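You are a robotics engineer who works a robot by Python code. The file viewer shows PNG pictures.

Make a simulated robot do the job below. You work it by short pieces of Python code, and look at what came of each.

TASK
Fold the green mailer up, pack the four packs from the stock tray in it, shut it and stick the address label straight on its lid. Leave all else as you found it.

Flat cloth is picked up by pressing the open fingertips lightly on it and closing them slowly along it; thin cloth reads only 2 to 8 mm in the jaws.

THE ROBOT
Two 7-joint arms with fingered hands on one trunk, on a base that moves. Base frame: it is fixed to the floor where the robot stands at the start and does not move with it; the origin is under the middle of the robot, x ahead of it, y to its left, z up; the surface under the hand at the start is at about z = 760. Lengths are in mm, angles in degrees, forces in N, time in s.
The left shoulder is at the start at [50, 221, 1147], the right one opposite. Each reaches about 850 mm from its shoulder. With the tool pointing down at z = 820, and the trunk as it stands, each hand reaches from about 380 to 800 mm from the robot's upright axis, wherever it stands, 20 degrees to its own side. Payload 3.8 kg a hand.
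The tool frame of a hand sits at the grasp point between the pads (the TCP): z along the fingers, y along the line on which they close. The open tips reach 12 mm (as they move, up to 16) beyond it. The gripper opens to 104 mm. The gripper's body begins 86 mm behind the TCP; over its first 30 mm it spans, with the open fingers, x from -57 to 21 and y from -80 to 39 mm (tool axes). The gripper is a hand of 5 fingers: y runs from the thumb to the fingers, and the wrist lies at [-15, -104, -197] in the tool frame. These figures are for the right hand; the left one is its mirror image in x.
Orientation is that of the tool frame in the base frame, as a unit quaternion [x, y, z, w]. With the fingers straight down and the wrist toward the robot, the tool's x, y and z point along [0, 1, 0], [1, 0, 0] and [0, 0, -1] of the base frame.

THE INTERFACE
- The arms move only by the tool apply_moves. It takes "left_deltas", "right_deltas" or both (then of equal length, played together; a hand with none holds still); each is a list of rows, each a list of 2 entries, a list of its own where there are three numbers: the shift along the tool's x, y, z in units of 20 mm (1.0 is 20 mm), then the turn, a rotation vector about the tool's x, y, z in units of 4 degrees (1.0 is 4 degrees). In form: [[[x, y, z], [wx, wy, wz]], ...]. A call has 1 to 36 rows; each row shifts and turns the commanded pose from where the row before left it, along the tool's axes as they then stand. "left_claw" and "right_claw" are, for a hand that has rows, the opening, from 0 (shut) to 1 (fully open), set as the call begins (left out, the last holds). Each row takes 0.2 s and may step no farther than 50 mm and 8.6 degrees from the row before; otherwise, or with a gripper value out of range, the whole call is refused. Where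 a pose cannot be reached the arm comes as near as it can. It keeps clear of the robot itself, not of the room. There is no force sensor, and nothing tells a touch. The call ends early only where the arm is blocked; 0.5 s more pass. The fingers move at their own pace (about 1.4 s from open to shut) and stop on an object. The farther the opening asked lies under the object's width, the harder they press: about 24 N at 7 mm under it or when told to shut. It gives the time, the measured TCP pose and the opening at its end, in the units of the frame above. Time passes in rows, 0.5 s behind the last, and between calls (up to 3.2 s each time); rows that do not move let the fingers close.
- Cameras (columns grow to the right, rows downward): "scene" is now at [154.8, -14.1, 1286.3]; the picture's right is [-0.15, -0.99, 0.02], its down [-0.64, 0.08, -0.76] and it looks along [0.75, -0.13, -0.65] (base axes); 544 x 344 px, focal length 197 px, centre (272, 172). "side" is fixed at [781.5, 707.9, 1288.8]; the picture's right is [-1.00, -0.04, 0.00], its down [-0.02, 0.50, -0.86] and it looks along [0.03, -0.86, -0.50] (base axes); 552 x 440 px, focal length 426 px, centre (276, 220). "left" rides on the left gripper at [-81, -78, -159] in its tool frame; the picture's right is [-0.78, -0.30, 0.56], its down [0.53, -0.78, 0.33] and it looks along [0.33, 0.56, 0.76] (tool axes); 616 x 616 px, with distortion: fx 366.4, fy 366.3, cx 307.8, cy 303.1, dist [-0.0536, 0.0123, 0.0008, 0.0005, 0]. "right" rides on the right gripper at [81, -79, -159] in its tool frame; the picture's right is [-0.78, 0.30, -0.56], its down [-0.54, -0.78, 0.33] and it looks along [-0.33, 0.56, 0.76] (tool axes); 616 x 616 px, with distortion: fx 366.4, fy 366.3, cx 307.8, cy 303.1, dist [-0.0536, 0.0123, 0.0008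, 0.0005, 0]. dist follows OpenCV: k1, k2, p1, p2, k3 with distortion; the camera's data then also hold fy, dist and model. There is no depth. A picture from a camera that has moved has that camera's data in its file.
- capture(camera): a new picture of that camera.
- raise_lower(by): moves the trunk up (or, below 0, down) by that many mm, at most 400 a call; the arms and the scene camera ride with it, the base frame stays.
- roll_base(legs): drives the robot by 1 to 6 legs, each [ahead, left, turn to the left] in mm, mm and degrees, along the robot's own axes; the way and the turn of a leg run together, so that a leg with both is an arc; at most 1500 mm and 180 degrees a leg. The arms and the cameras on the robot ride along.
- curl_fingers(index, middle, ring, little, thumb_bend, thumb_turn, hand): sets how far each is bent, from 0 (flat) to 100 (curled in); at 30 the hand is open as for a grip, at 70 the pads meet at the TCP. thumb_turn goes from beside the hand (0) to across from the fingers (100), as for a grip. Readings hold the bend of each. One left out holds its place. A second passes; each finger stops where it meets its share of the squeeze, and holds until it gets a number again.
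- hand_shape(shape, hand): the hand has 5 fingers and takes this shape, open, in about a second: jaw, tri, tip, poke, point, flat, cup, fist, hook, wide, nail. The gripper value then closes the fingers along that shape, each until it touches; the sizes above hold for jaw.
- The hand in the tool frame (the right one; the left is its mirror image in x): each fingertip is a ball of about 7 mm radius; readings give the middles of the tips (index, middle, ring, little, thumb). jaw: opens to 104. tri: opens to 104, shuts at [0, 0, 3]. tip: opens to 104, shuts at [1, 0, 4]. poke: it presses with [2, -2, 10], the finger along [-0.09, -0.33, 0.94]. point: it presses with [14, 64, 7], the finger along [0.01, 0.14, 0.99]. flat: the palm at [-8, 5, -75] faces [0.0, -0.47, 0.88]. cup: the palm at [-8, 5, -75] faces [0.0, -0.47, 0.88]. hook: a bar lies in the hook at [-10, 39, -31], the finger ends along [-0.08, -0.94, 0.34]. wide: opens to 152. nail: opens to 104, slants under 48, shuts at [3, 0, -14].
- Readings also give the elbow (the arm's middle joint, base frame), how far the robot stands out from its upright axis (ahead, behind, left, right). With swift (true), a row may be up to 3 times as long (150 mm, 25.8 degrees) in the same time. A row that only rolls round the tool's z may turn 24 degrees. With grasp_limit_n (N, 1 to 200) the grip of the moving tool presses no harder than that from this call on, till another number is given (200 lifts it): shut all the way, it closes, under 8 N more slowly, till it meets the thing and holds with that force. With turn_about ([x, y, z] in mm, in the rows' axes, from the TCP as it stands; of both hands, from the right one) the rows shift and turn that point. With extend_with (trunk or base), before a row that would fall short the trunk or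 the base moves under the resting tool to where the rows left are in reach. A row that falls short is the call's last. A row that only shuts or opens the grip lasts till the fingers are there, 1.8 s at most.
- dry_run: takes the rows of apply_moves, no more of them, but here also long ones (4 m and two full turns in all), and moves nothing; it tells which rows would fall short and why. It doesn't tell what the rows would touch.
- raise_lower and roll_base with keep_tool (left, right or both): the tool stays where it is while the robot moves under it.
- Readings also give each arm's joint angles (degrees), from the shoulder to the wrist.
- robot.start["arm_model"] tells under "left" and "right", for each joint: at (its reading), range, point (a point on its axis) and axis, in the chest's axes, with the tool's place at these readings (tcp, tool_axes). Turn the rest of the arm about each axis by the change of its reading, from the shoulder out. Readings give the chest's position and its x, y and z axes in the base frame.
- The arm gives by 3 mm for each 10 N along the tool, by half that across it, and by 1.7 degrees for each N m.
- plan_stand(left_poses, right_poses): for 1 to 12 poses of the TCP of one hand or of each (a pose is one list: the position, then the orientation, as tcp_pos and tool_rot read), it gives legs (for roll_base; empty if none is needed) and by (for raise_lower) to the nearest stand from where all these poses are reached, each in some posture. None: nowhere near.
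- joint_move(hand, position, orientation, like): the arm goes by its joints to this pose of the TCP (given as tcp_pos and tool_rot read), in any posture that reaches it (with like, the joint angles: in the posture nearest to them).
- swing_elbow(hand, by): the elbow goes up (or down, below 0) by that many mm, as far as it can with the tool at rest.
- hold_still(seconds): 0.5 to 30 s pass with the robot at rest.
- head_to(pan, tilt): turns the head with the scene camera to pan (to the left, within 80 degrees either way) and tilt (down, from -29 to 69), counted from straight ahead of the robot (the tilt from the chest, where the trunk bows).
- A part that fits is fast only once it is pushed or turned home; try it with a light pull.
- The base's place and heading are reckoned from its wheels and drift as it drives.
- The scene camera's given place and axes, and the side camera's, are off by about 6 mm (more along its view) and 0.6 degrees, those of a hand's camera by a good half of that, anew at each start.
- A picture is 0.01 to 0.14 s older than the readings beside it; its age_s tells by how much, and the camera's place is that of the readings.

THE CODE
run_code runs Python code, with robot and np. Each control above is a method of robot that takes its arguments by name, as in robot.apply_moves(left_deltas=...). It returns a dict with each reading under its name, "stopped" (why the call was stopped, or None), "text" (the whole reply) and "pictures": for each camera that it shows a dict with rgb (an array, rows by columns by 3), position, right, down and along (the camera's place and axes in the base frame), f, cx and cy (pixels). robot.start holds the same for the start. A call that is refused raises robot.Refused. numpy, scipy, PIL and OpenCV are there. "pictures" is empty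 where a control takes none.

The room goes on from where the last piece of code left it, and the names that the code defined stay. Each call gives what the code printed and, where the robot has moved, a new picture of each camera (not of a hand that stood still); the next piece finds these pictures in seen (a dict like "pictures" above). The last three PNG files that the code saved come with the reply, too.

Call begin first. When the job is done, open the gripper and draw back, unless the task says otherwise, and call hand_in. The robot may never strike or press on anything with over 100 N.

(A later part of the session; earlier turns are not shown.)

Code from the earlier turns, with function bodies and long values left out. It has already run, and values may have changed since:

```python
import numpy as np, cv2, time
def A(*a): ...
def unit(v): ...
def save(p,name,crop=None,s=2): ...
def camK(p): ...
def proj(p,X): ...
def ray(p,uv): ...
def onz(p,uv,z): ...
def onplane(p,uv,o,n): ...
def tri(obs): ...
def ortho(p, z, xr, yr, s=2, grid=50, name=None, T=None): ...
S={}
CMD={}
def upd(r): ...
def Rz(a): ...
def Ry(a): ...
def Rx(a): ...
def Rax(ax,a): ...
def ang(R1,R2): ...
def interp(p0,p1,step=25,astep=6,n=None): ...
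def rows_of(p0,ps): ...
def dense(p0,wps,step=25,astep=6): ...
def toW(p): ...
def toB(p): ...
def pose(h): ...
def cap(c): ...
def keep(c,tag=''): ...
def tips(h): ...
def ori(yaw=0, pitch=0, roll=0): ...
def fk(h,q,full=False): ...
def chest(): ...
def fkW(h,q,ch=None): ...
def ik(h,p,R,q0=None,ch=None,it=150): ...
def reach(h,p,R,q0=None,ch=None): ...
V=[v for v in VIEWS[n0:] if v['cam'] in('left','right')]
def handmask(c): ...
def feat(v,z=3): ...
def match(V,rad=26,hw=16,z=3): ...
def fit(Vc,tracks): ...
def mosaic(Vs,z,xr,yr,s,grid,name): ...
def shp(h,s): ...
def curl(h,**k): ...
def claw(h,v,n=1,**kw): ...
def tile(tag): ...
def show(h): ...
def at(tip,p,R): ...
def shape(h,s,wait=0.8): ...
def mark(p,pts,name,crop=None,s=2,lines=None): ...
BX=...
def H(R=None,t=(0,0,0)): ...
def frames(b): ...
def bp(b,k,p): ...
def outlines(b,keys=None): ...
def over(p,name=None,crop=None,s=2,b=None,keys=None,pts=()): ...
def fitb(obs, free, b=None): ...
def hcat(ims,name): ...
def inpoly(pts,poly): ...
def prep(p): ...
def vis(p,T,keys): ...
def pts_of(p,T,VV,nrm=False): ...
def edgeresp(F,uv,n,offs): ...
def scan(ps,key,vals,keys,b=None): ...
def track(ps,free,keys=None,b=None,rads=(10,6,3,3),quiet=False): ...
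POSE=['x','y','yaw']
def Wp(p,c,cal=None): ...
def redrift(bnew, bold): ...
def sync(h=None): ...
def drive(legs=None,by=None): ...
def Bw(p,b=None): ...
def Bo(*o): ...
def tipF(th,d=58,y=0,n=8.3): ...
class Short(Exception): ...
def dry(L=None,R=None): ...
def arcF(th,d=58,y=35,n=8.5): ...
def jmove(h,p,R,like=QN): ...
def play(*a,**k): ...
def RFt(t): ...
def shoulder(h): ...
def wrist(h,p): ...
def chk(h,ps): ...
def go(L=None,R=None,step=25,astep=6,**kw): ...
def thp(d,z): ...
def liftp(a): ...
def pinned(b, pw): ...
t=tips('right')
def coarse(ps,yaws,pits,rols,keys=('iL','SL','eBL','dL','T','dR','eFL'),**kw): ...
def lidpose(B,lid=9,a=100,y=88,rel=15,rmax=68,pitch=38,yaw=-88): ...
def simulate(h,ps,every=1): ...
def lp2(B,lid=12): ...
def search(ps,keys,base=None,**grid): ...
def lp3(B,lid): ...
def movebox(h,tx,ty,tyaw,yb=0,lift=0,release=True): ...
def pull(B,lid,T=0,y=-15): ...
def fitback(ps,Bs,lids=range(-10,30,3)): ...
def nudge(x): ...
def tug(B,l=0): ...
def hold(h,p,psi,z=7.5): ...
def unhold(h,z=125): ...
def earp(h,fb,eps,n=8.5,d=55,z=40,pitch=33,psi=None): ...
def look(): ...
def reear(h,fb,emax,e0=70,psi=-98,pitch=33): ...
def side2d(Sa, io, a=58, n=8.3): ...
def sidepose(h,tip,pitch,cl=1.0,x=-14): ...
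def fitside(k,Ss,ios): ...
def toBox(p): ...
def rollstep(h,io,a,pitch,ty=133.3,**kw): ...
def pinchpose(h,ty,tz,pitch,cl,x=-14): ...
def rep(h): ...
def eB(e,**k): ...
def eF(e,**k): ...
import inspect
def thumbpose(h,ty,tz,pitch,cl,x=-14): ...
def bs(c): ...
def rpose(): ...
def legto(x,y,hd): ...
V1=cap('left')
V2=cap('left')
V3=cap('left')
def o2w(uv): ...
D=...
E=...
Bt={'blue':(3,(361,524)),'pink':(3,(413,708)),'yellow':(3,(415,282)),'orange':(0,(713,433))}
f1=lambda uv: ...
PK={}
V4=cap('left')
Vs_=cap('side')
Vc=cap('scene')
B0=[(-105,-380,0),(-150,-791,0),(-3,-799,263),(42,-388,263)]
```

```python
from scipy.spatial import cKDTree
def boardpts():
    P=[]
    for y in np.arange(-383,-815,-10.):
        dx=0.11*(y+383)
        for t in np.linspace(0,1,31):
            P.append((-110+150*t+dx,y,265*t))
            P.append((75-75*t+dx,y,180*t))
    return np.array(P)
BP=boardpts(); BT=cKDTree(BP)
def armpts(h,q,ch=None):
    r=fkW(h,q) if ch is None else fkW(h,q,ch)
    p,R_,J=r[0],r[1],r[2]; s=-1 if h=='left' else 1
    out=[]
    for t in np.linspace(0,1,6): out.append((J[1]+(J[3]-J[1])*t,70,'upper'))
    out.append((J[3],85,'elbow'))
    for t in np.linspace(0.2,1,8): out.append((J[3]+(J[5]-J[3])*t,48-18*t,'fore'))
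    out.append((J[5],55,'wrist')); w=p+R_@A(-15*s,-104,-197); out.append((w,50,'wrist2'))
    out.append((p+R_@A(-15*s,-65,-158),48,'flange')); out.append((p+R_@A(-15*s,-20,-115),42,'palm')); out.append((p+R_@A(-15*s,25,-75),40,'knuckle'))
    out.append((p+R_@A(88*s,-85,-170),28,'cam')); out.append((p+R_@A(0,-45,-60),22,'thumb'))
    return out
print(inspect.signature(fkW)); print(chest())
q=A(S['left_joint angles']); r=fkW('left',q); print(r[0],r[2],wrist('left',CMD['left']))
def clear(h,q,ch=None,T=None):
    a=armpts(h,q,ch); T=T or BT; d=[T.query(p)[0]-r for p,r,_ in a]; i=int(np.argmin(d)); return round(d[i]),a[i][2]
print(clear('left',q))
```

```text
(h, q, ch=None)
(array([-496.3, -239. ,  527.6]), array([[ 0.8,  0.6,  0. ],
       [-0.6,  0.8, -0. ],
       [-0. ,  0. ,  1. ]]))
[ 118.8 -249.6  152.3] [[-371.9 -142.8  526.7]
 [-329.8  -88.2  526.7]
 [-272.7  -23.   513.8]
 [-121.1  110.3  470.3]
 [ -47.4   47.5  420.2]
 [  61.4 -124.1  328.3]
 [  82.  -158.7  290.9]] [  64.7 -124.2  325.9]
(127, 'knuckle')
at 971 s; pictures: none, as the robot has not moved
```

```python
def vchest(x,y,hd,z):
    t=(527-z)/120; off=-20+27*t; bow=1.6+5.6*t
    return A(x,y,z)+Rz(hd)@A(off,0,0), Rz(hd)@Ry(bow)
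print(vchest(-484,-248,-36.1,527))
print(np.round(ori(0,0,10),2))
PICK={'pink':(A(196,-389,16),ori(-8,0,0)),'pinkr':(A(196,-389,16),ori(-8,0,10)),'pinkr2':(A(196,-389,16),ori(-8,0,-10)),'yellow':(A(310,-506,16),ori(-25,0)),'blue':(A(290,-413,16),ori(-94,0)),
'or120':(A(195,-505,16),ori(-120,0)),'or154':(A(195,-505,16),ori(-154,0)),'box':(Bw((12,-48,16)),Bo(0)),'boxup':(Bw((-10,-48,130)),Bo(0))}
def trystand(x,y,hd,z,P=PICK,h='left'):
    ch=vchest(x,y,hd,z); print('stand',x,y,hd,z)
    for k,(p,R_) in P.items():
        q=A(35,55,-45,90,40,-50,30.)
        p0=(A(150,-280,150),ori(-40,0))
        for w in [p0]+list(interp(p0,(p,R_),40,10)): q,e=ik(h,w[0],w[1],q,ch)
        J=fkW(h,q,ch)[2]; print('  ',k,'e %.0f'%e,np.round(q).astype(int),'d %.0f'%np.linalg.norm(J[5]-J[1]),'el',np.round(J[3]),clear(h,q,ch))
trystand(-450,-310,-50,430); trystand(-450,-280,-55,470)
```

```text
(array([-500.2, -236.2,  527. ]), array([[ 0.8,  0.6,  0. ],
       [-0.6,  0.8, -0. ],
       [-0. ,  0. ,  1. ]]))
[[ 0.   1.   0. ]
 [ 1.   0.   0.2]
 [ 0.2  0.  -1. ]]
stand -450 -310 -50 430
   pink e 0 [ 31  73 -51 102  29 -61  85] d 439 el [ -5. -71. 337.] (22, 'wrist')
   pinkr e 0 [ 31  66 -47  99  25 -74  77] d 449 el [ -7. -94. 308.] (15, 'wrist')
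   pinkr2 e 0 [ 33  79 -57 103  30 -47  95] d 434 el [ -6. -56. 363.] (43, 'wrist')
   yellow e 0 [ 48  40 -35  55  33 -51  32] d 577 el [  -8. -218.  268.] (46, 'fore')
   blue e 50 [-63 131   4  65  31  34  65] d 555 el [  36. -207.  468.] (123, 'cam')
   or120 e 46 [-63 144   5  72  29  39  55] d 537 el [  25. -269.  483.] (66, 'cam')
   or154 e 74 [-63 144   9  69   9  51  42] d 545 el [  25. -271.  484.] (73, 'knuckle')
   box e 0 [  80  144 -131  120    4  -19   94] d 362 el [-250.   90.  471.] (272, 'cam')
   boxup e 20 [  26  144 -106  136  -42  -28  169] d 291 el [-158.  -12.  630.] (270, 'cam')
stand -450 -280 -55 470
   pink e 0 [ 27  70 -52  95  26 -58  90] d 465 el [  4. -80. 361.] (22, 'wrist')
   pinkr e 0 [ 28  63 -49  92  23 -70  81] d 476 el [  -0. -102.  335.] (15, 'wrist')
   pinkr2 e 0 [ 28  76 -58  96  25 -45 101] d 459 el [  7. -65. 385.] (43, 'wrist')
   yellow e 0 [ 48  38 -37  42  33 -43  32] d 599 el [ -10. -234.  308.] (35, 'fore')
   blue e 75 [-63 129  -1  71  43  27  54] d 540 el [  39. -198.  511.] (101, 'cam')
   or120 e 77 [-63 144  -1  78  42  32  46] d 521 el [  22. -269.  531.] (36, 'cam')
   or154 e 102 [-63 144   2  74  18  43  36] d 530 el [  21. -270.  532.] (67, 'knuckle')
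   box e 0 [  77  136 -140  117  -20  -26  125] d 375 el [-186.  104.  504.] (272, 'cam')
   boxup e 0 [  38  144 -117  135  -38  -26  159] d 295 el [-169.   41.  643.] (287, 'cam')
at 971 s; pictures: none, as the robot has not moved
```

```python
go(L=[(A(130,-255,150),ori(-45,0))],quiet=True)
L_=legto(-455,-295,-52); print(L_,rpose())
r=upd(robot.roll_base(legs=L_,keep_tool='left')); print(r['stopped']); sync(); print(rpose(),pose('left')[0],pose('right')[0])
r=upd(robot.raise_lower(by=-120,keep_tool='left')); print(r['stopped']); sync(); print(rpose(),pose('left')[0],pose('right')[0],shoulder('left'),S['left_joint angles'],toW(S['left_elbow']))
upd(robot.head_to(pan=38,tilt=35))
```

```text
[[49.35418873882771, -18.582917432453378, 0.0], [0.0, 0.0, -14.618601124825162]] (array([-482.9, -250.3]), np.float64(-37.38139887517484))
None
(array([-449.9, -300.7]), np.float64(-52.18139887517484)) [ 128.8 -256.2  150.8] [-348.6 -753.8  350.6]
None
(array([-449.9, -300.7]), np.float64(-52.18139887517484)) [ 129.3 -256.9  150.6] [-348.3 -754.1  233.5] [-248.4 -200.5  400.8] [21.8, 138.6, -60.3, 129.7, 47.3, 0.2, 70.3] [-102.4  -42.9  602.5]
at 982 s; pictures: scene, right, left, side
```

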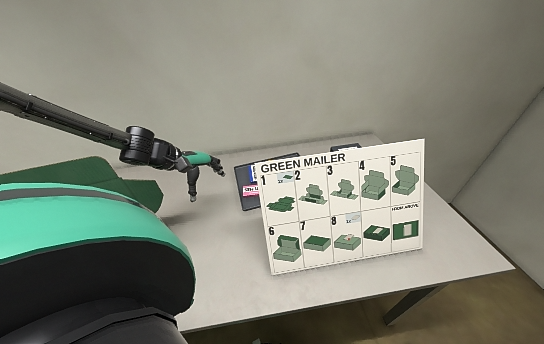

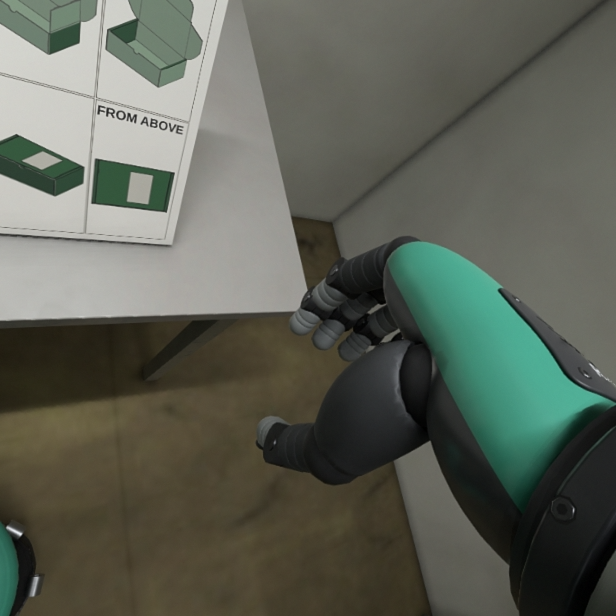

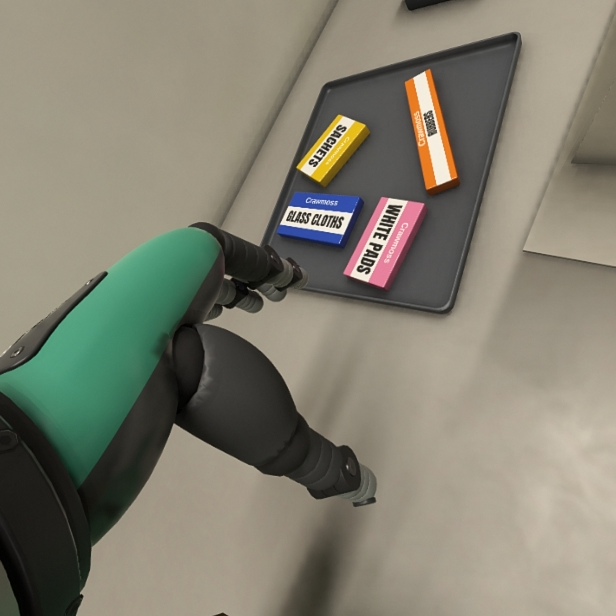

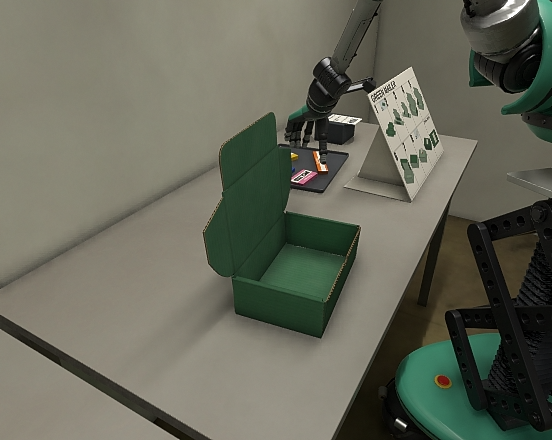

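```python
shape('left','tri',0.6)
go(L=[(A(200,-300,120),ori(-40,0))],quiet=True); V5=cap('left')
ortho(V5,15,(130,400),(-640,-310),s=3,grid=50,name='a.png')
print(S['left_joint angles'],toW(S['left_elbow']),clear('left',A(S['left_joint angles'])))
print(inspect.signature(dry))
for k,(p,R_) in PICK.items():
    print(k); 
    try: dry(L=[(p+A(0,0,90),R_),(p,R_)])
    except Exception as e: print(e)
```

```text
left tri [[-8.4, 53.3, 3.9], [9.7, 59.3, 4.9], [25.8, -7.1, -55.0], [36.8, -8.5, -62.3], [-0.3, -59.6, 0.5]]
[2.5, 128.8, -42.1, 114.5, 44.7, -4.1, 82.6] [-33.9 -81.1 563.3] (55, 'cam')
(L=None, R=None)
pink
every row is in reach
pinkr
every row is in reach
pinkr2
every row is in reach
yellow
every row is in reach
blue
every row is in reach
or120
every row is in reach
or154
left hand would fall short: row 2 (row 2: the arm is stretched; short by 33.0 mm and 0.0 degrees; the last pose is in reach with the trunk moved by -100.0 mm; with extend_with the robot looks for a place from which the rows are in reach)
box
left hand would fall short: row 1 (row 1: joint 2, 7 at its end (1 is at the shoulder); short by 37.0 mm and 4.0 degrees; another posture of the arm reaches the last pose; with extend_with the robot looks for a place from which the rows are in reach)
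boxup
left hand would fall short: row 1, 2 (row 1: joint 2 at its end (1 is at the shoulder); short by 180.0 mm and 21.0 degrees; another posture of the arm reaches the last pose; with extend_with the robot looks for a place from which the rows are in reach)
at 989 s; pictures: scene, left, side, a.png
```

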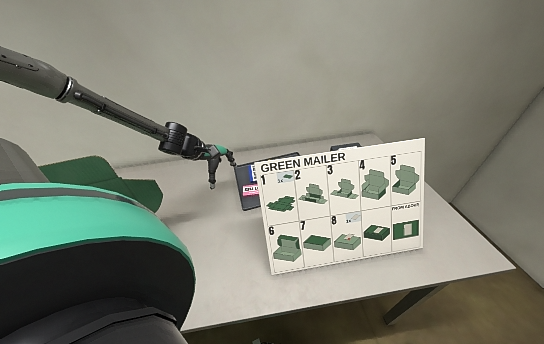

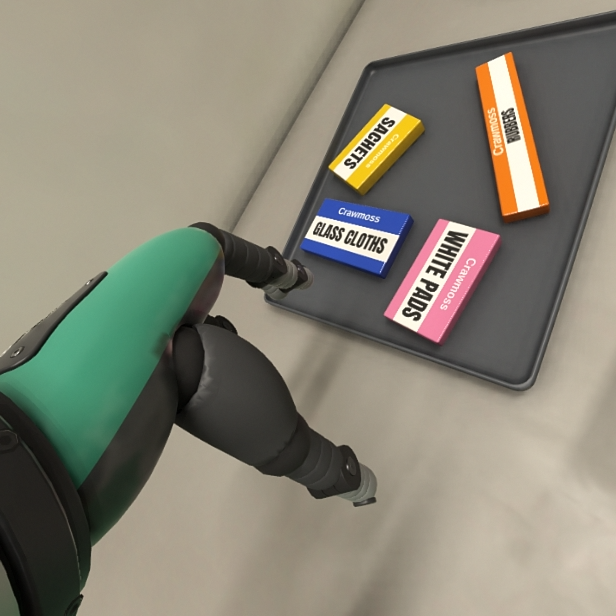

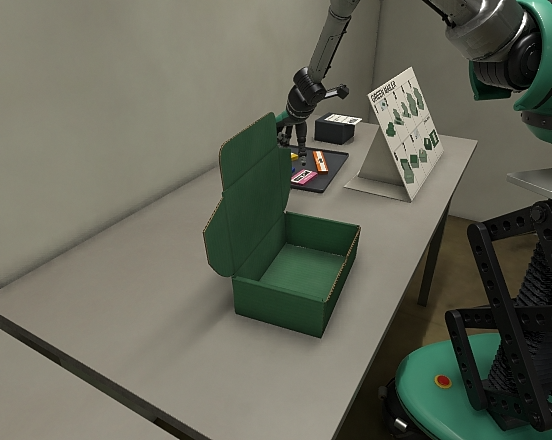

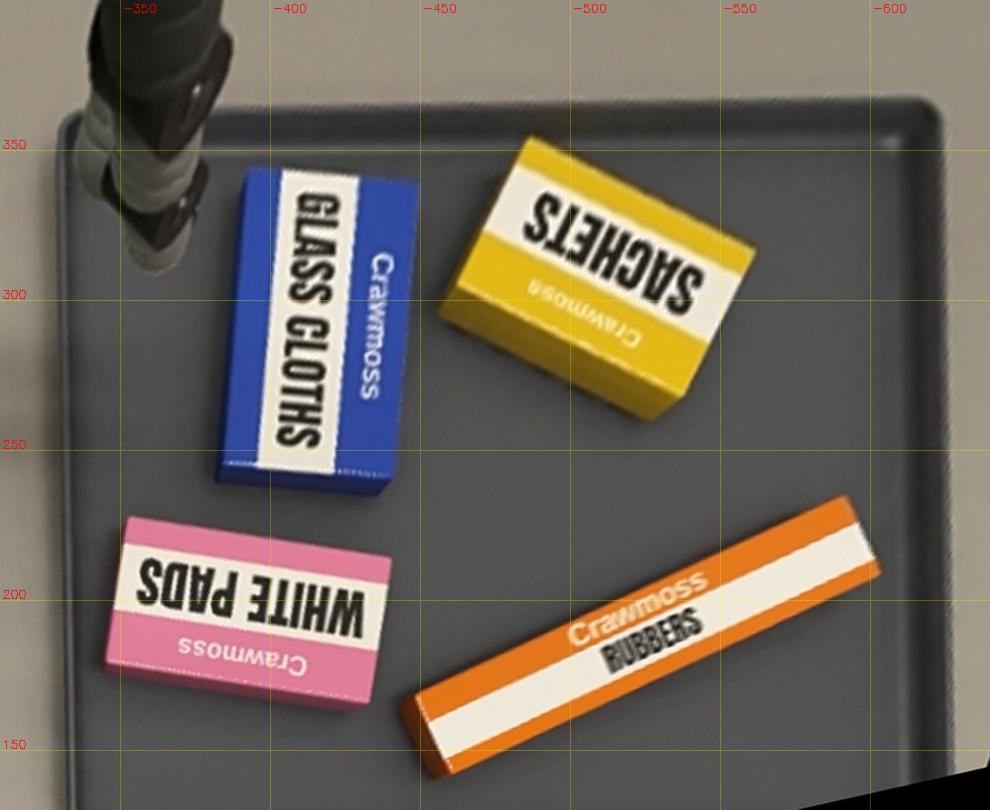

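```python
def allik(h,p,R_,ch=None,n=40,seed=0):
    rng=np.random.default_rng(seed); lo=A(-60,-15,-140,5,-160,-110,-165); hi=A(165,140,140,140,160,110,165); out=[]
    for i in range(n):
        q,e=ik(h,p,R_,lo+(hi-lo)*rng.random(7),ch)
        if e<1: out.append(q)
    return out
for nm,p,R_ in (('box0',Bw((12,-48,16)),Bo(0)),('up0',Bw((0,-48,110)),Bo(0))):
    print(nm)
    for q in sorted(allik('left',p,R_,n=25),key=lambda q:q[1]): print('  ',np.round(q).astype(int),np.round(fkW('left',q)[2][3]))
```

```text
box0
   [  -4  -12   93  124 -147   81  149] [-309. -171.  113.]
   [-15 -12  87 124  38 -76 -23] [-339. -131.  128.]
   [ -32   -9   76  124 -136   66  169] [-373.  -68.  168.]
   [  17   -8  106  124 -158   90  131] [-233. -241.  109.]
   [ -60    2   62  124 -131   46 -169] [-382.   29.  273.]
   [ -60    2   62  124 -131   46 -169] [-382.   29.  273.]
   [ 72  22 127 124 161  91  76] [  -6. -302.  269.]
   [ 74  23 127 124 159  91  74] [   1. -299.  279.]
   [ 118   48  119  124  -41  -70 -139] [  41. -190.  449.]
   [ 140   54  108  124  -46  -61 -150] [  22. -136.  493.]
   [   0  123  -96  124  -49  -46 -167] [-33. -53. 534.]
   [  39  131 -117  124  -43  -30  168] [-121.   26.  536.]
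   [  64  142 -126  124  160   19  -51] [-205.   71.  503.]
   [  68  144 -127  124  -11  -18  117] [-221.   76.  493.]
   [  68  144 -127  124  -11  -18  117] [-221.   76.  493.]
up0
   [ -25   -6   91  135 -133   86  169] [-345.  -75.  152.]
   [-22  -6  92 135  46 -88 -13] [-338.  -84.  144.]
   [ -14   -5   95  135 -138   93  162] [-313. -112.  126.]
   [  16    0  106  135 -158  108  138] [-204. -209.  109.]
   [ 65  19 113 135 158 108  89] [ -20. -302.  246.]
   [ 88  27 111 135 142  97  71] [  24. -296.  347.]
   [ 167   38   84  135  -62  -50 -148] [ -45. -133.  599.]
   [ 167   38   84  135  -62  -50 -148] [ -45. -133.  599.]
   [ 141   38   94  135  -58  -66 -137] [   6. -198.  545.]
   [ -32  142  -88  135  -59  -62 -140] [  -5. -181.  562.]
at 989 s; pictures: none, as the robot has not moved
```

```python
p,R_=CMD['right']; go(R=[(A(p[0],p[1],370),R_)],quiet=True)
def cl_(h='left'): print(' q',np.round(S[h+'_joint angles']).astype(int),'el',np.round(toW(S[h+'_elbow'])),'clear',clear(h,A(S[h+'_joint angles'])),'err',np.round(pose(h)[0]-CMD[h][0],1))
PY=A(309.6,-511,0); RY=ori(-26.5,0)
go(L=[(A(280,-400,110),ori(-35,0))],lc=0.64,quiet=True,grasp_limit_n=12); cl_()
go(L=[(PY+A(0,0,50),RY)],step=15,quiet=True); cl_()
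print(S['left_fingertips']); V=cap('left'); t=tips('left')
mark(V,[A(x[0],x[1],17) for x in t[[0,1,4]]],'a.png',(150,150,500,560),3)
```

```text
q [-36 144 -18  91  62   4  94] el [   5. -227.  547.] clear (96, 'cam') err [ 0.5 -1.6 -3.3]
  ! left hand out of reach, approached as far as the arm can row 5 (row 5: joint 2, 7 at its end (1 is at the shoulder); short by 9.0 mm and 1.0 degrees)
left at [ 295.8 -454.6   78.5] err [-13.8  56.4  28.5] ang 5.0 w 66.3 q [-50 147  -9  79   0   3 165]
Traceback (most recent call last):
  File "code128", line 5, in <module>
    go(L=[(PY+A(0,0,50),RY)],step=15,quiet=True); cl_()
    ~~^^^^^^^^^^^^^^^^^^^^^^^^^^^^^^^^^^^^^^^^^^
  File "code37", line 15, in go
    return play(l,r,**kw)
  File "code34", line 12, in play
    with contextlib.redirect_stdout(buf): return _play(*a,**k)
                                                 ~~~~~^^^^^^^^
Short: fell short
at 997 s; pictures: scene, right, left, side
```

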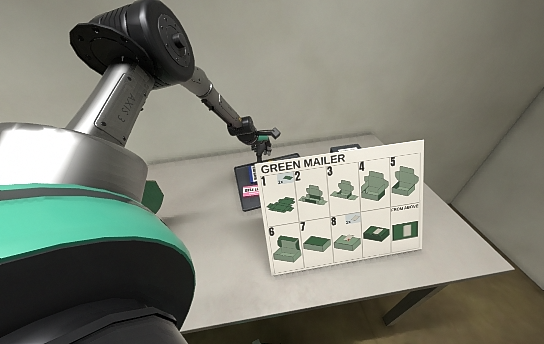

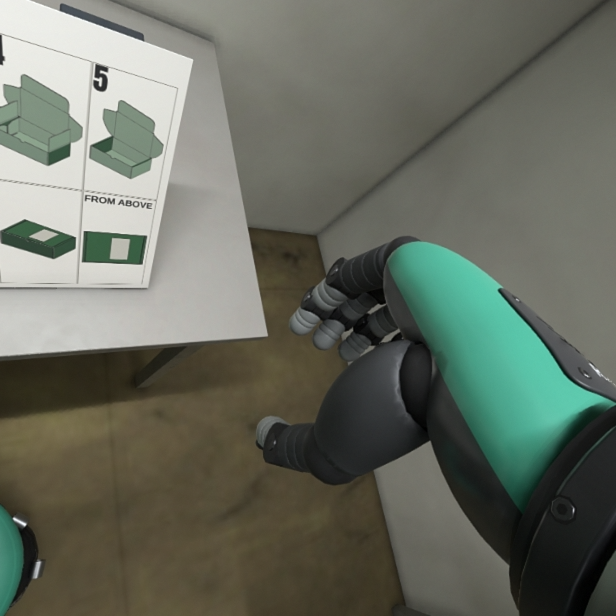

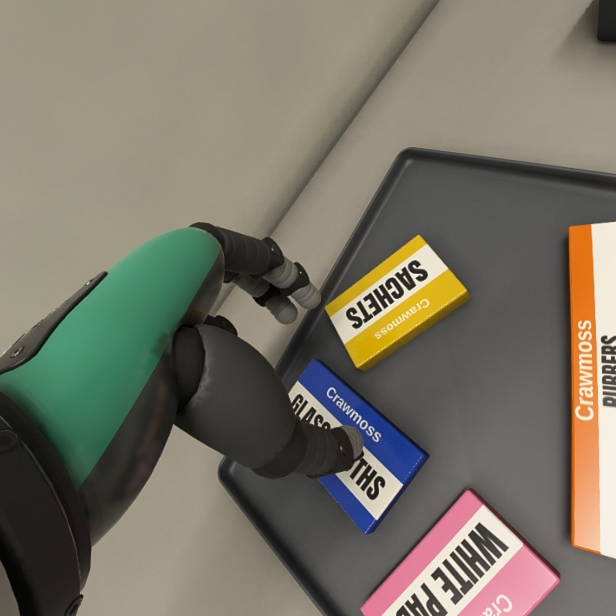

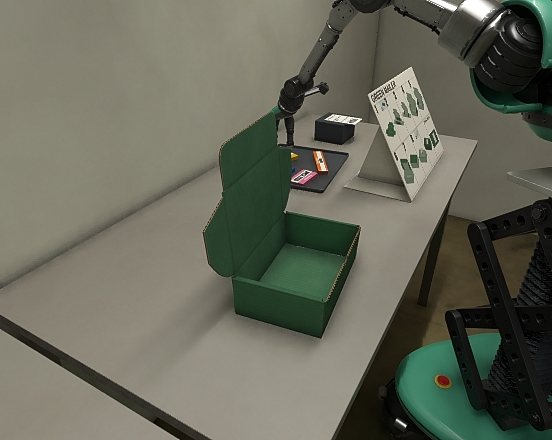

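```python
sync('left')
go(L=[(A(285,-400,110),ori(-35,0))],quiet=True); cl_()
r=upd(robot.swing_elbow(hand='left',by=-60)); print(r['stopped']); cl_()
r=upd(robot.swing_elbow(hand='left',by=-70)); print(r['stopped']); cl_()
```

```text
q [-36 139 -15  89  -5   3 157] el [   9. -213.  541.] clear (101, 'cam') err [-0.1  0.7 -1.8]
None
 q [-36 139 -15  89  -5   3 157] el [   9. -212.  541.] clear (101, 'cam') err [ 0.1  0.4 -1.9]
None
 q [-36 139 -15  89  -5   3 157] el [   9. -212.  541.] clear (101, 'cam') err [-1.5  0.7 -2.5]
at 999 s; pictures: scene, left, side
```

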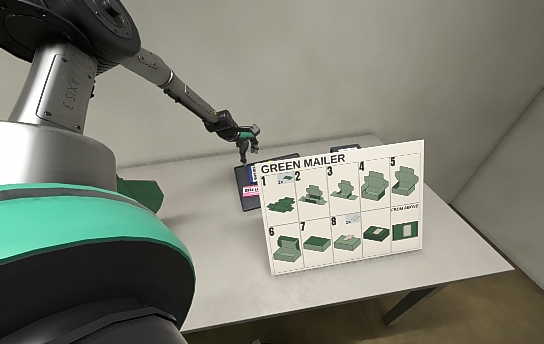

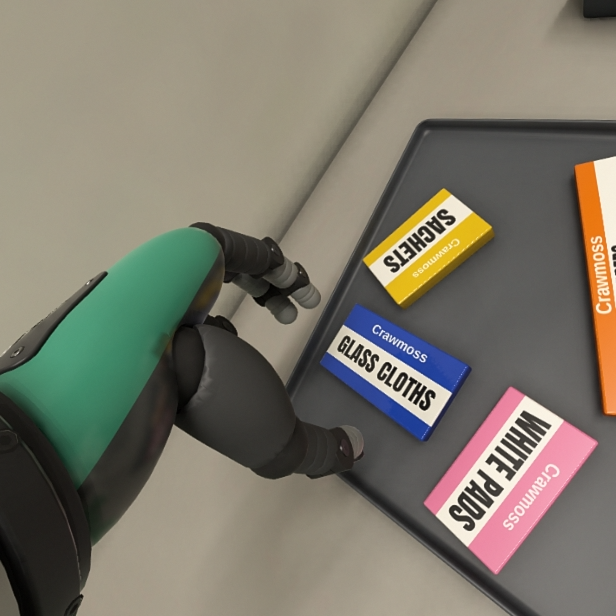

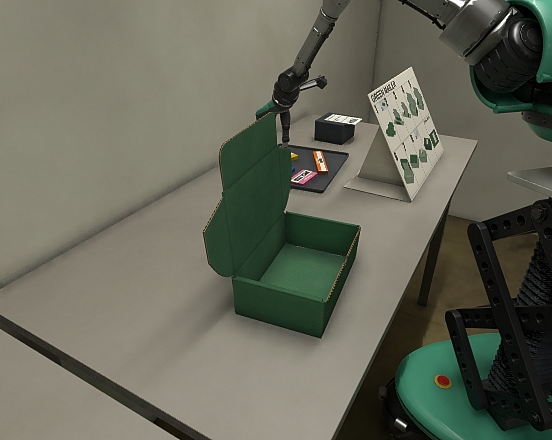

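```python
def boxpts(b=None):
    P=[]
    for y in np.arange(-185,186,15):
        for z in np.arange(0,310,15):
            if abs(y)<=120 or 80<z<235: P.append(Bw((82,y,z),b))
    for x in np.arange(-80,81,16):
        for y in (-124,124): P.append(Bw((x,y,80),b))
    for y in np.arange(-120,121,15): P.append(Bw((-80,y,78),b))
    return np.array(P)
XT=cKDTree(boxpts())
def jprev(h,p,R_,like,n=10):
    q0=A(S[h+'_joint angles']); q1,e=ik(h,p,R_,A(like)); print('target',np.round(q1),e)
    for t in np.linspace(0,1,n+1):
        q=q0+(q1-q0)*t; r=fkW(h,q); print('  ',np.round(r[0]),'el',np.round(r[2][3]),clear(h,q),clear(h,q,T=XT))
    return q1
q1=jprev('left',A(270,-370,130),ori(-35,0),[45,55,-50,80,40,-45,35.])
```

```text
target [ 37.  91. -43.  96.  69. -44.  33.] 0.03264284054475132
   [ 284. -399.  108.] el [   9. -212.  542.] (101, 'cam') (176, 'wrist')
   [ 318. -380.  144.] el [   6. -176.  547.] (117, 'cam') (164, 'wrist')
   [ 345. -356.  172.] el [   1. -143.  546.] (132, 'cam') (153, 'wrist')
   [ 363. -329.  189.] el [  -4. -112.  539.] (145, 'cam') (143, 'wrist')
   [ 373. -305.  196.] el [ -8. -85. 527.] (154, 'cam') (133, 'fore')
   [ 375. -287.  192.] el [-11. -63. 509.] (158, 'cam') (116, 'fore')
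   [ 368. -279.  180.] el [-13. -46. 489.] (155, 'cam') (101, 'fore')
   [ 353. -283.  164.] el [-13. -36. 466.] (146, 'cam') (91, 'fore')
   [ 332. -301.  147.] el [-11. -31. 443.] (130, 'cam') (82, 'fore')
   [ 304. -331.  135.] el [ -7. -33. 420.] (110, 'cam') (79, 'fore')
   [ 270. -370.  130.] el [ -1. -42. 399.] (88, 'cam') (70, 'elbow')
at 999 s; pictures: none, as the robot has not moved
```

```python
V=cap('left'); print(onz(V,(435,0),0),onz(V,(290,232),0))
go(L=[(A(220,-320,140),ori(-35,0))],quiet=True); cl_()
q1=jprev('left',A(220,-320,140),ori(-35,0),[40,80,-50,100,55,-45,40.])
```

```text
[ 438.9 -792.8    0. ] [ 467.1 -493.     0. ]
 q [-10 138 -35 112  -7  -3 150] el [ -35. -140.  594.] clear (55, 'cam') err [-3.5 -0.8 -0.9]
target [ 37. 109. -53. 111.  72. -33.  42.] 0.07984827098772272
   [ 217. -320.  140.] el [ -34. -137.  593.] (55, 'cam') (109, 'wrist')
   [ 234. -318.  153.] el [ -37. -116.  589.] (65, 'cam') (106, 'wrist')
   [ 248. -312.  163.] el [-40. -96. 581.] (74, 'cam') (103, 'wrist')
   [ 259. -306.  170.] el [-42. -78. 572.] (80, 'cam') (100, 'wrist')
   [ 267. -299.  173.] el [-44. -61. 561.] (84, 'cam') (98, 'wrist')
   [ 270. -293.  172.] el [-44. -47. 549.] (85, 'cam') (96, 'wrist')
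   [ 268. -290.  168.] el [-45. -34. 535.] (84, 'cam') (96, 'wrist')
   [ 263. -290.  161.] el [-44. -24. 520.] (81, 'cam') (96, 'wrist')
   [ 252. -295.  153.] el [-42. -17. 505.] (74, 'cam') (99, 'wrist')
   [ 238. -305.  146.] el [-40. -12. 490.] (66, 'cam') (103, 'wrist')
   [ 220. -320.  140.] el [-37.  -9. 475.] (57, 'cam') (105, 'fore')
at 1001 s; pictures: scene, left, side
```

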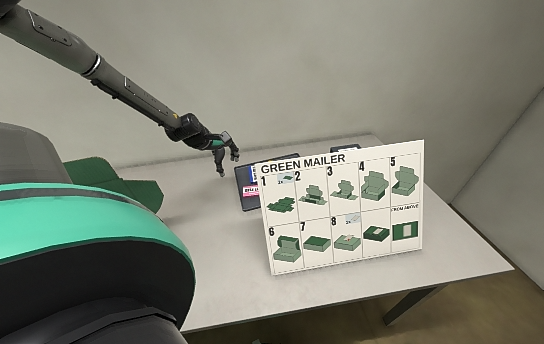

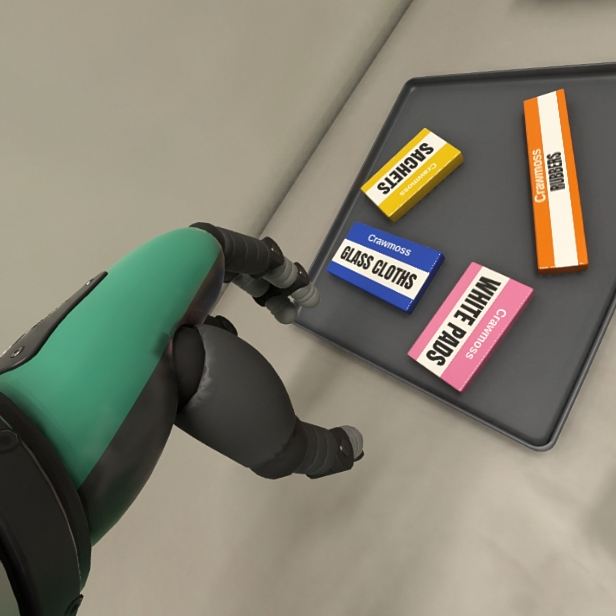

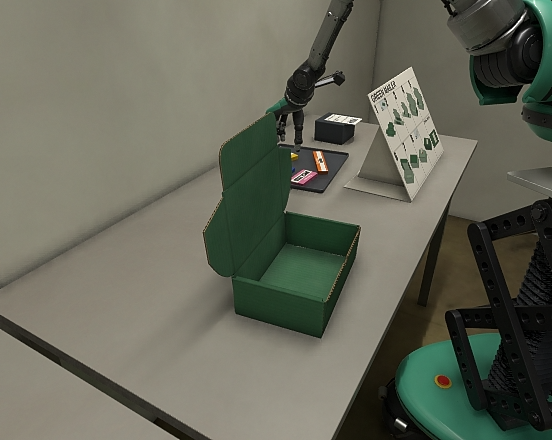

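```python
jmove('left',A(220,-320,140),ori(-35,0),like=[48,85,-58,111,62,-55,35]); cl_()
go(L=[(A(280,-400,100),ori(-33,0))],quiet=True); cl_()
go(L=[(PY+A(0,0,50),RY)],step=15,quiet=True); cl_()
print(S['left_fingertips']); V=cap('left'); t=tips('left')
mark(V,[A(x[0],x[1],17) for x in t[[0,1,4]]],'a.png',(150,150,500,560),3)
```

```text
left [ 220.3 -319.1  141.1] [43.0, 107.7, -57.4, 111.0, 72.0, -34.6, 40.3] [-38.8  -5.  465.3]
 q [ 43 108 -57 111  72 -35  40] el [-39.  -5. 465.] clear (57, 'cam') err [0.3 0.9 1.1]
 q [ 45  82 -49  90  62 -47  36] el [  9. -69. 364.] clear (97, 'cam') err [-1.   1.6  0.7]
 q [ 57  53 -50  64  45 -54  38] el [  23. -192.  291.] clear (64, 'fore') err [-0.5 -0.5  1.4]
[[-8.5, 39.6, 4.1], [8.8, 40.9, 4.4], [25.8, -7.1, -55.0], [36.8, -8.5, -62.3], [-0.1, -42.1, 2.8]]
at 1007 s; pictures: scene, left, side, a.png
```

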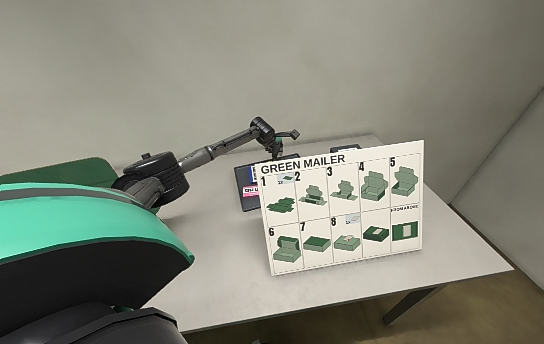

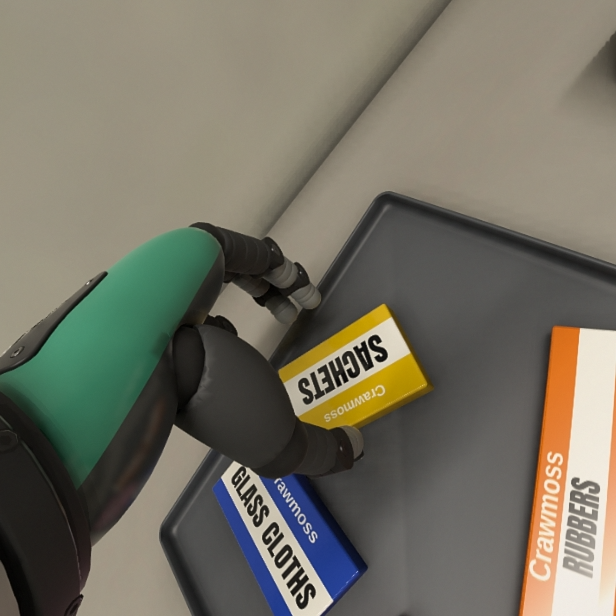

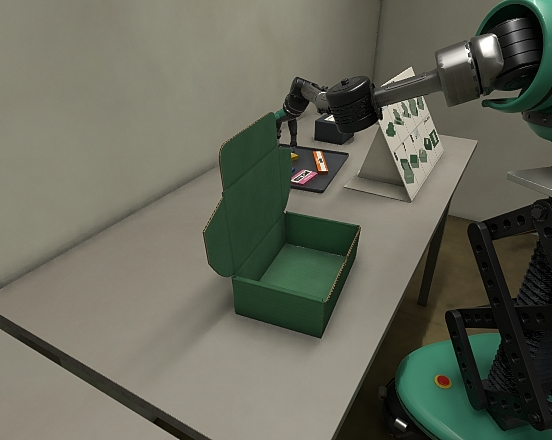

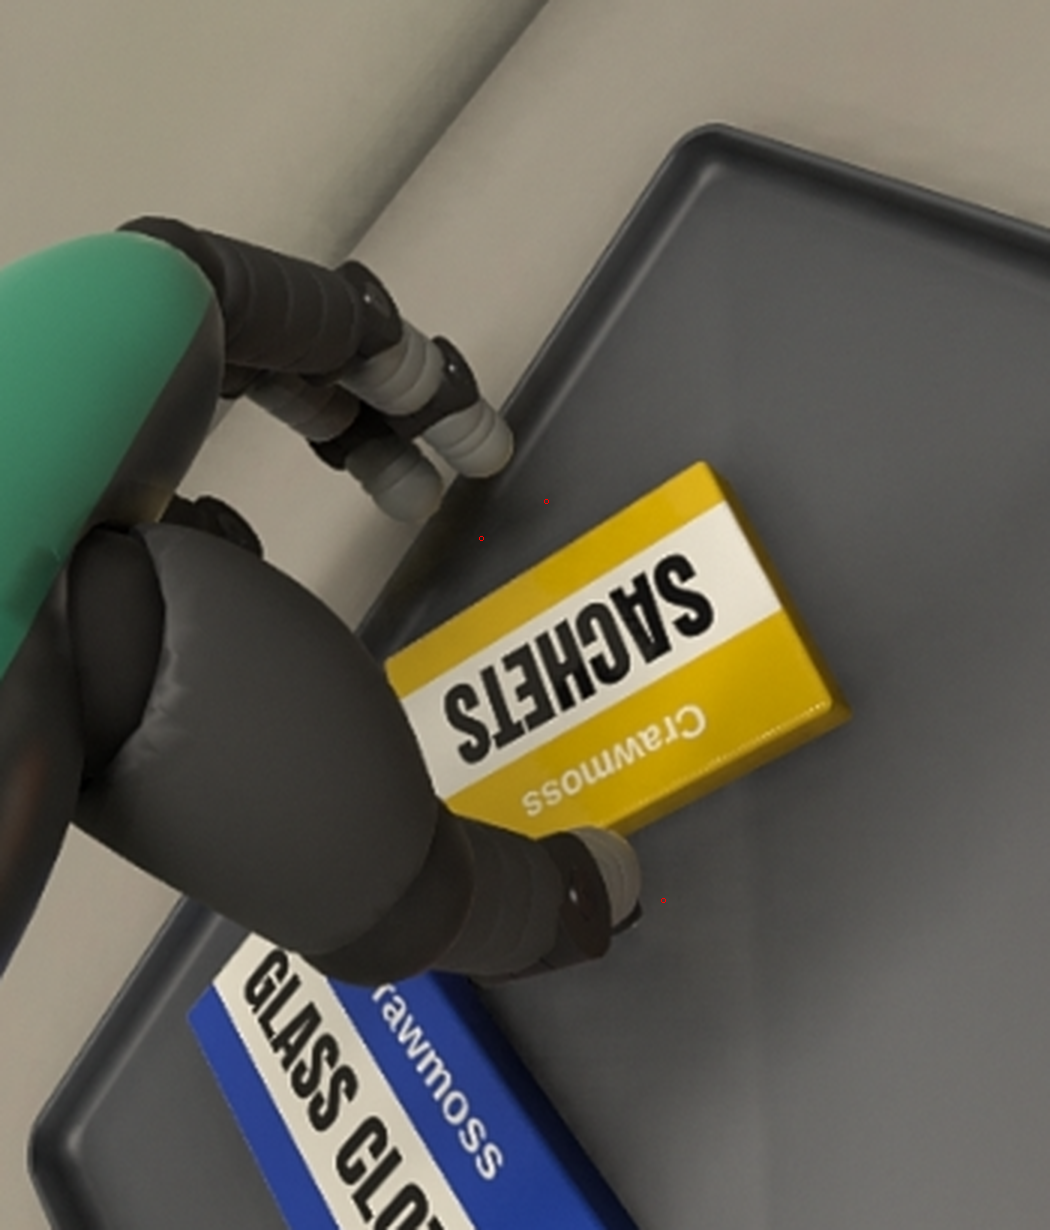

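```python
def pickdown(P,R_,z=15.5,lift=60):
    go(L=[(P+A(0,0,24),R_)],step=8,quiet=True); e0=pose('left')[0]-CMD['left'][0]
    go(L=[(P+A(0,0,z-e0[2]),R_)],step=3,quiet=True); cl_(); print('tips z',tips('left')[[0,1,4],2])
    claw('left',0.0,2,grasp_limit_n=12); print('w',S['left_width'],tips('left')[[0,1,4],2])
    go(L=[(P+A(0,0,lift),R_)],step=8,quiet=True); print('w',S['left_width'])
pickdown(PY,RY)
```

```text
q [ 54  50 -51  60  43 -49  39] el [  17. -203.  278.] clear (60, 'fore') err [ 0.4 -0.9 -0.2]
tips z [11.1 10.8 11.8]
w 52.9 [10.9 10.8 12.6]
w 47.8
at 1012 s; pictures: scene, left, side
```

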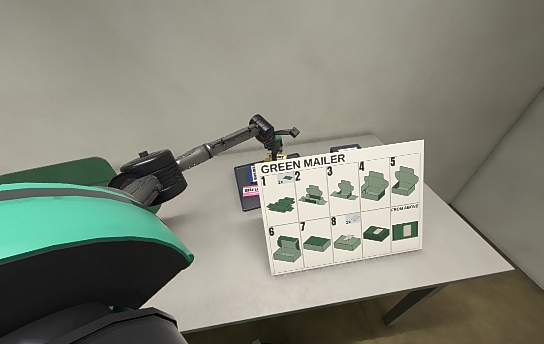

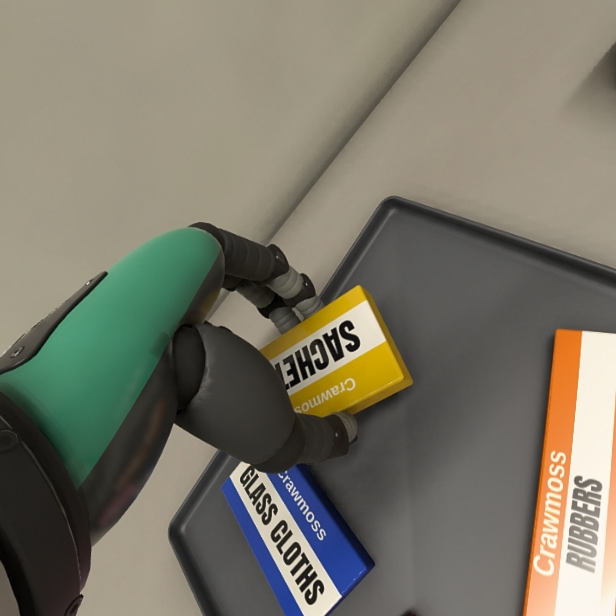

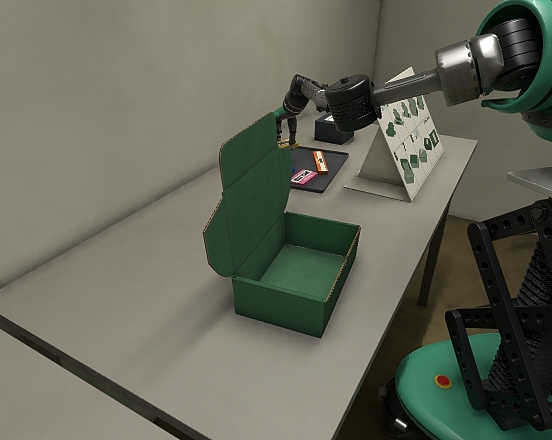

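```python
claw('left',0.0,2); print(S['left_width'],S['left_fingertips'])
V=cap('left'); p,R_=pose('left')
Q=[p+R_@A(a,b,c) for c in (-1.5,11) for a in (-41,41) for b in (-28.5,28.5)]
mark(V,Q,'a.png',(220,220,450,480),4); over(cap('side'),'b.png',(260,100,330,180),10,keys=[])
```

```text
47.8 [[-8.7, 30.0, 3.7], [8.8, 31.1, 4.3], [24.5, -5.1, -66.9], [36.7, -5.9, -70.0], [0.0, -34.3, 2.7]]
at 1013 s; pictures: scene, side, a.png, b.png
```

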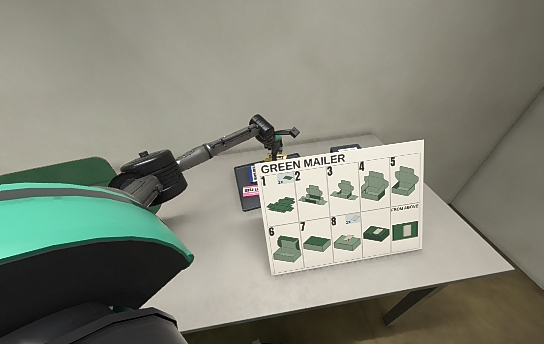

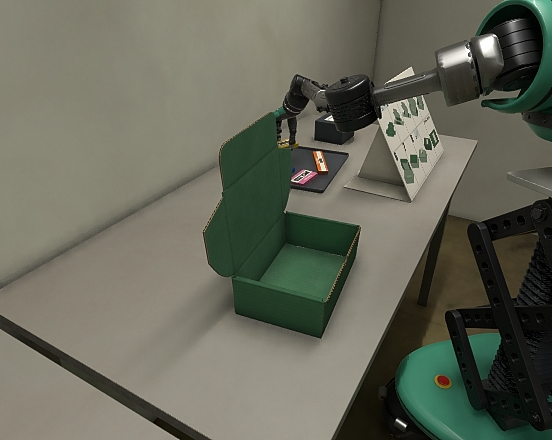

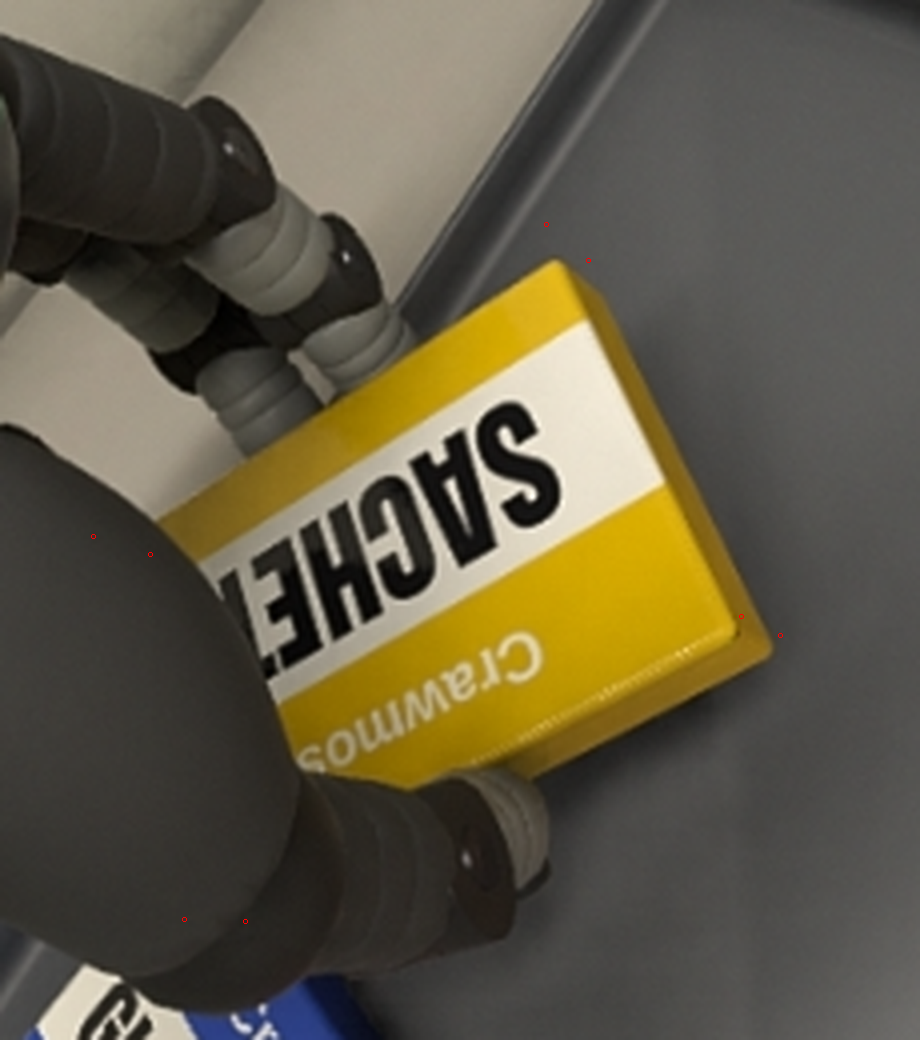

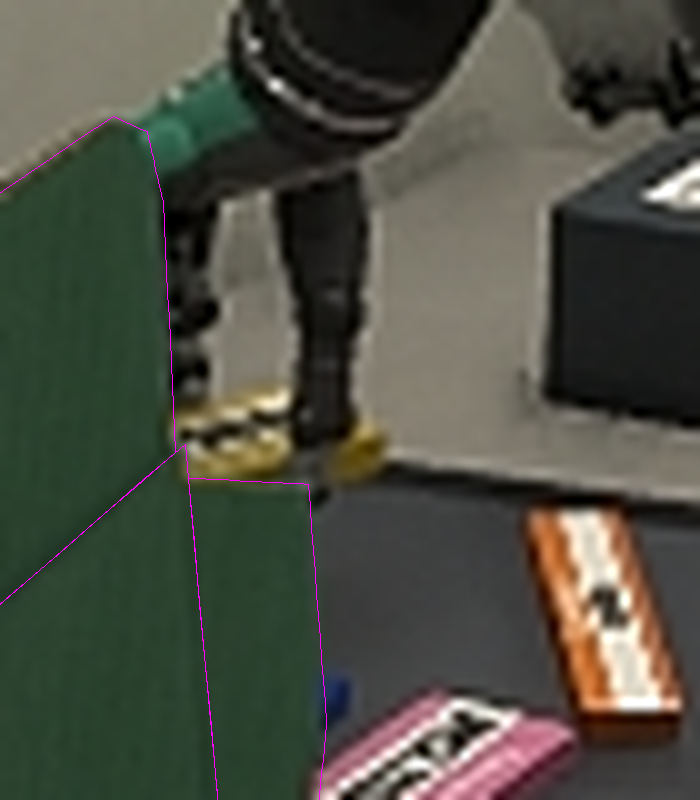

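```python
VIA=(A(150,-270,125),ori(-30,0))
def stand(x,y,hd,keep='left'):
    p,h0=rpose(); d=(Rz(-h0)@A(x-p[0],y-p[1],0))[:2]; dh=hd-h0
    legs=[[float(d[0]),float(d[1]),0.0],[0.0,0.0,float(dh)]] if dh<0 else [[0.0,0.0,float(dh)],[*map(float,(Rz(-hd)@A(x-p[0],y-p[1],0))[:2]),0.0]]
    r=upd(robot.roll_base(legs=legs,keep_tool=keep) if keep else robot.roll_base(legs=legs)); sync(); print(r['stopped'],rpose(),pose('left')[0],pose('right')[0])
go(L=[(A(280,-420,100),ori(-30,0)),VIA],step=20,quiet=True); cl_()
stand(-530,-200,-12); cl_(); print(S['left_width'])
upd(robot.head_to(pan=20,tilt=40))
go(L=[(A(-20,-215,130),ori(-15,0))],step=20,quiet=True); cl_()
ps=look(); b1=dict(BX); track([ps[3],ps[2]],POSE,b=b1,rads=(12,8,5,3)); over(ps[2],'b.png',None,2,b=b1)
```

```text
q [ 43 123 -68 129  52 -27  67] el [-84.  11. 519.] clear (59, 'cam') err [-0.9  0.7  0.4]
None (array([-532. , -194.3]), np.float64(-11.981398875174833)) [ 151.4 -260.7  124.9] [-156.3 -477.   365.5]
 q [ 69  20 -56  67  44 -64  20] el [-174.   31.  286.] clear (64, 'cam') err [0. 0. 0.]
47.5
 q [ 54  38 -55 117  30 -88  57] el [-219.  127.  247.] clear (136, 'knuckle') err [-2.3 -0.2  3.4]
{'x': 27.1, 'y': 59.2, 'yaw': 3.0}
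at 1029 s; pictures: scene, right, left, side, b.png
```

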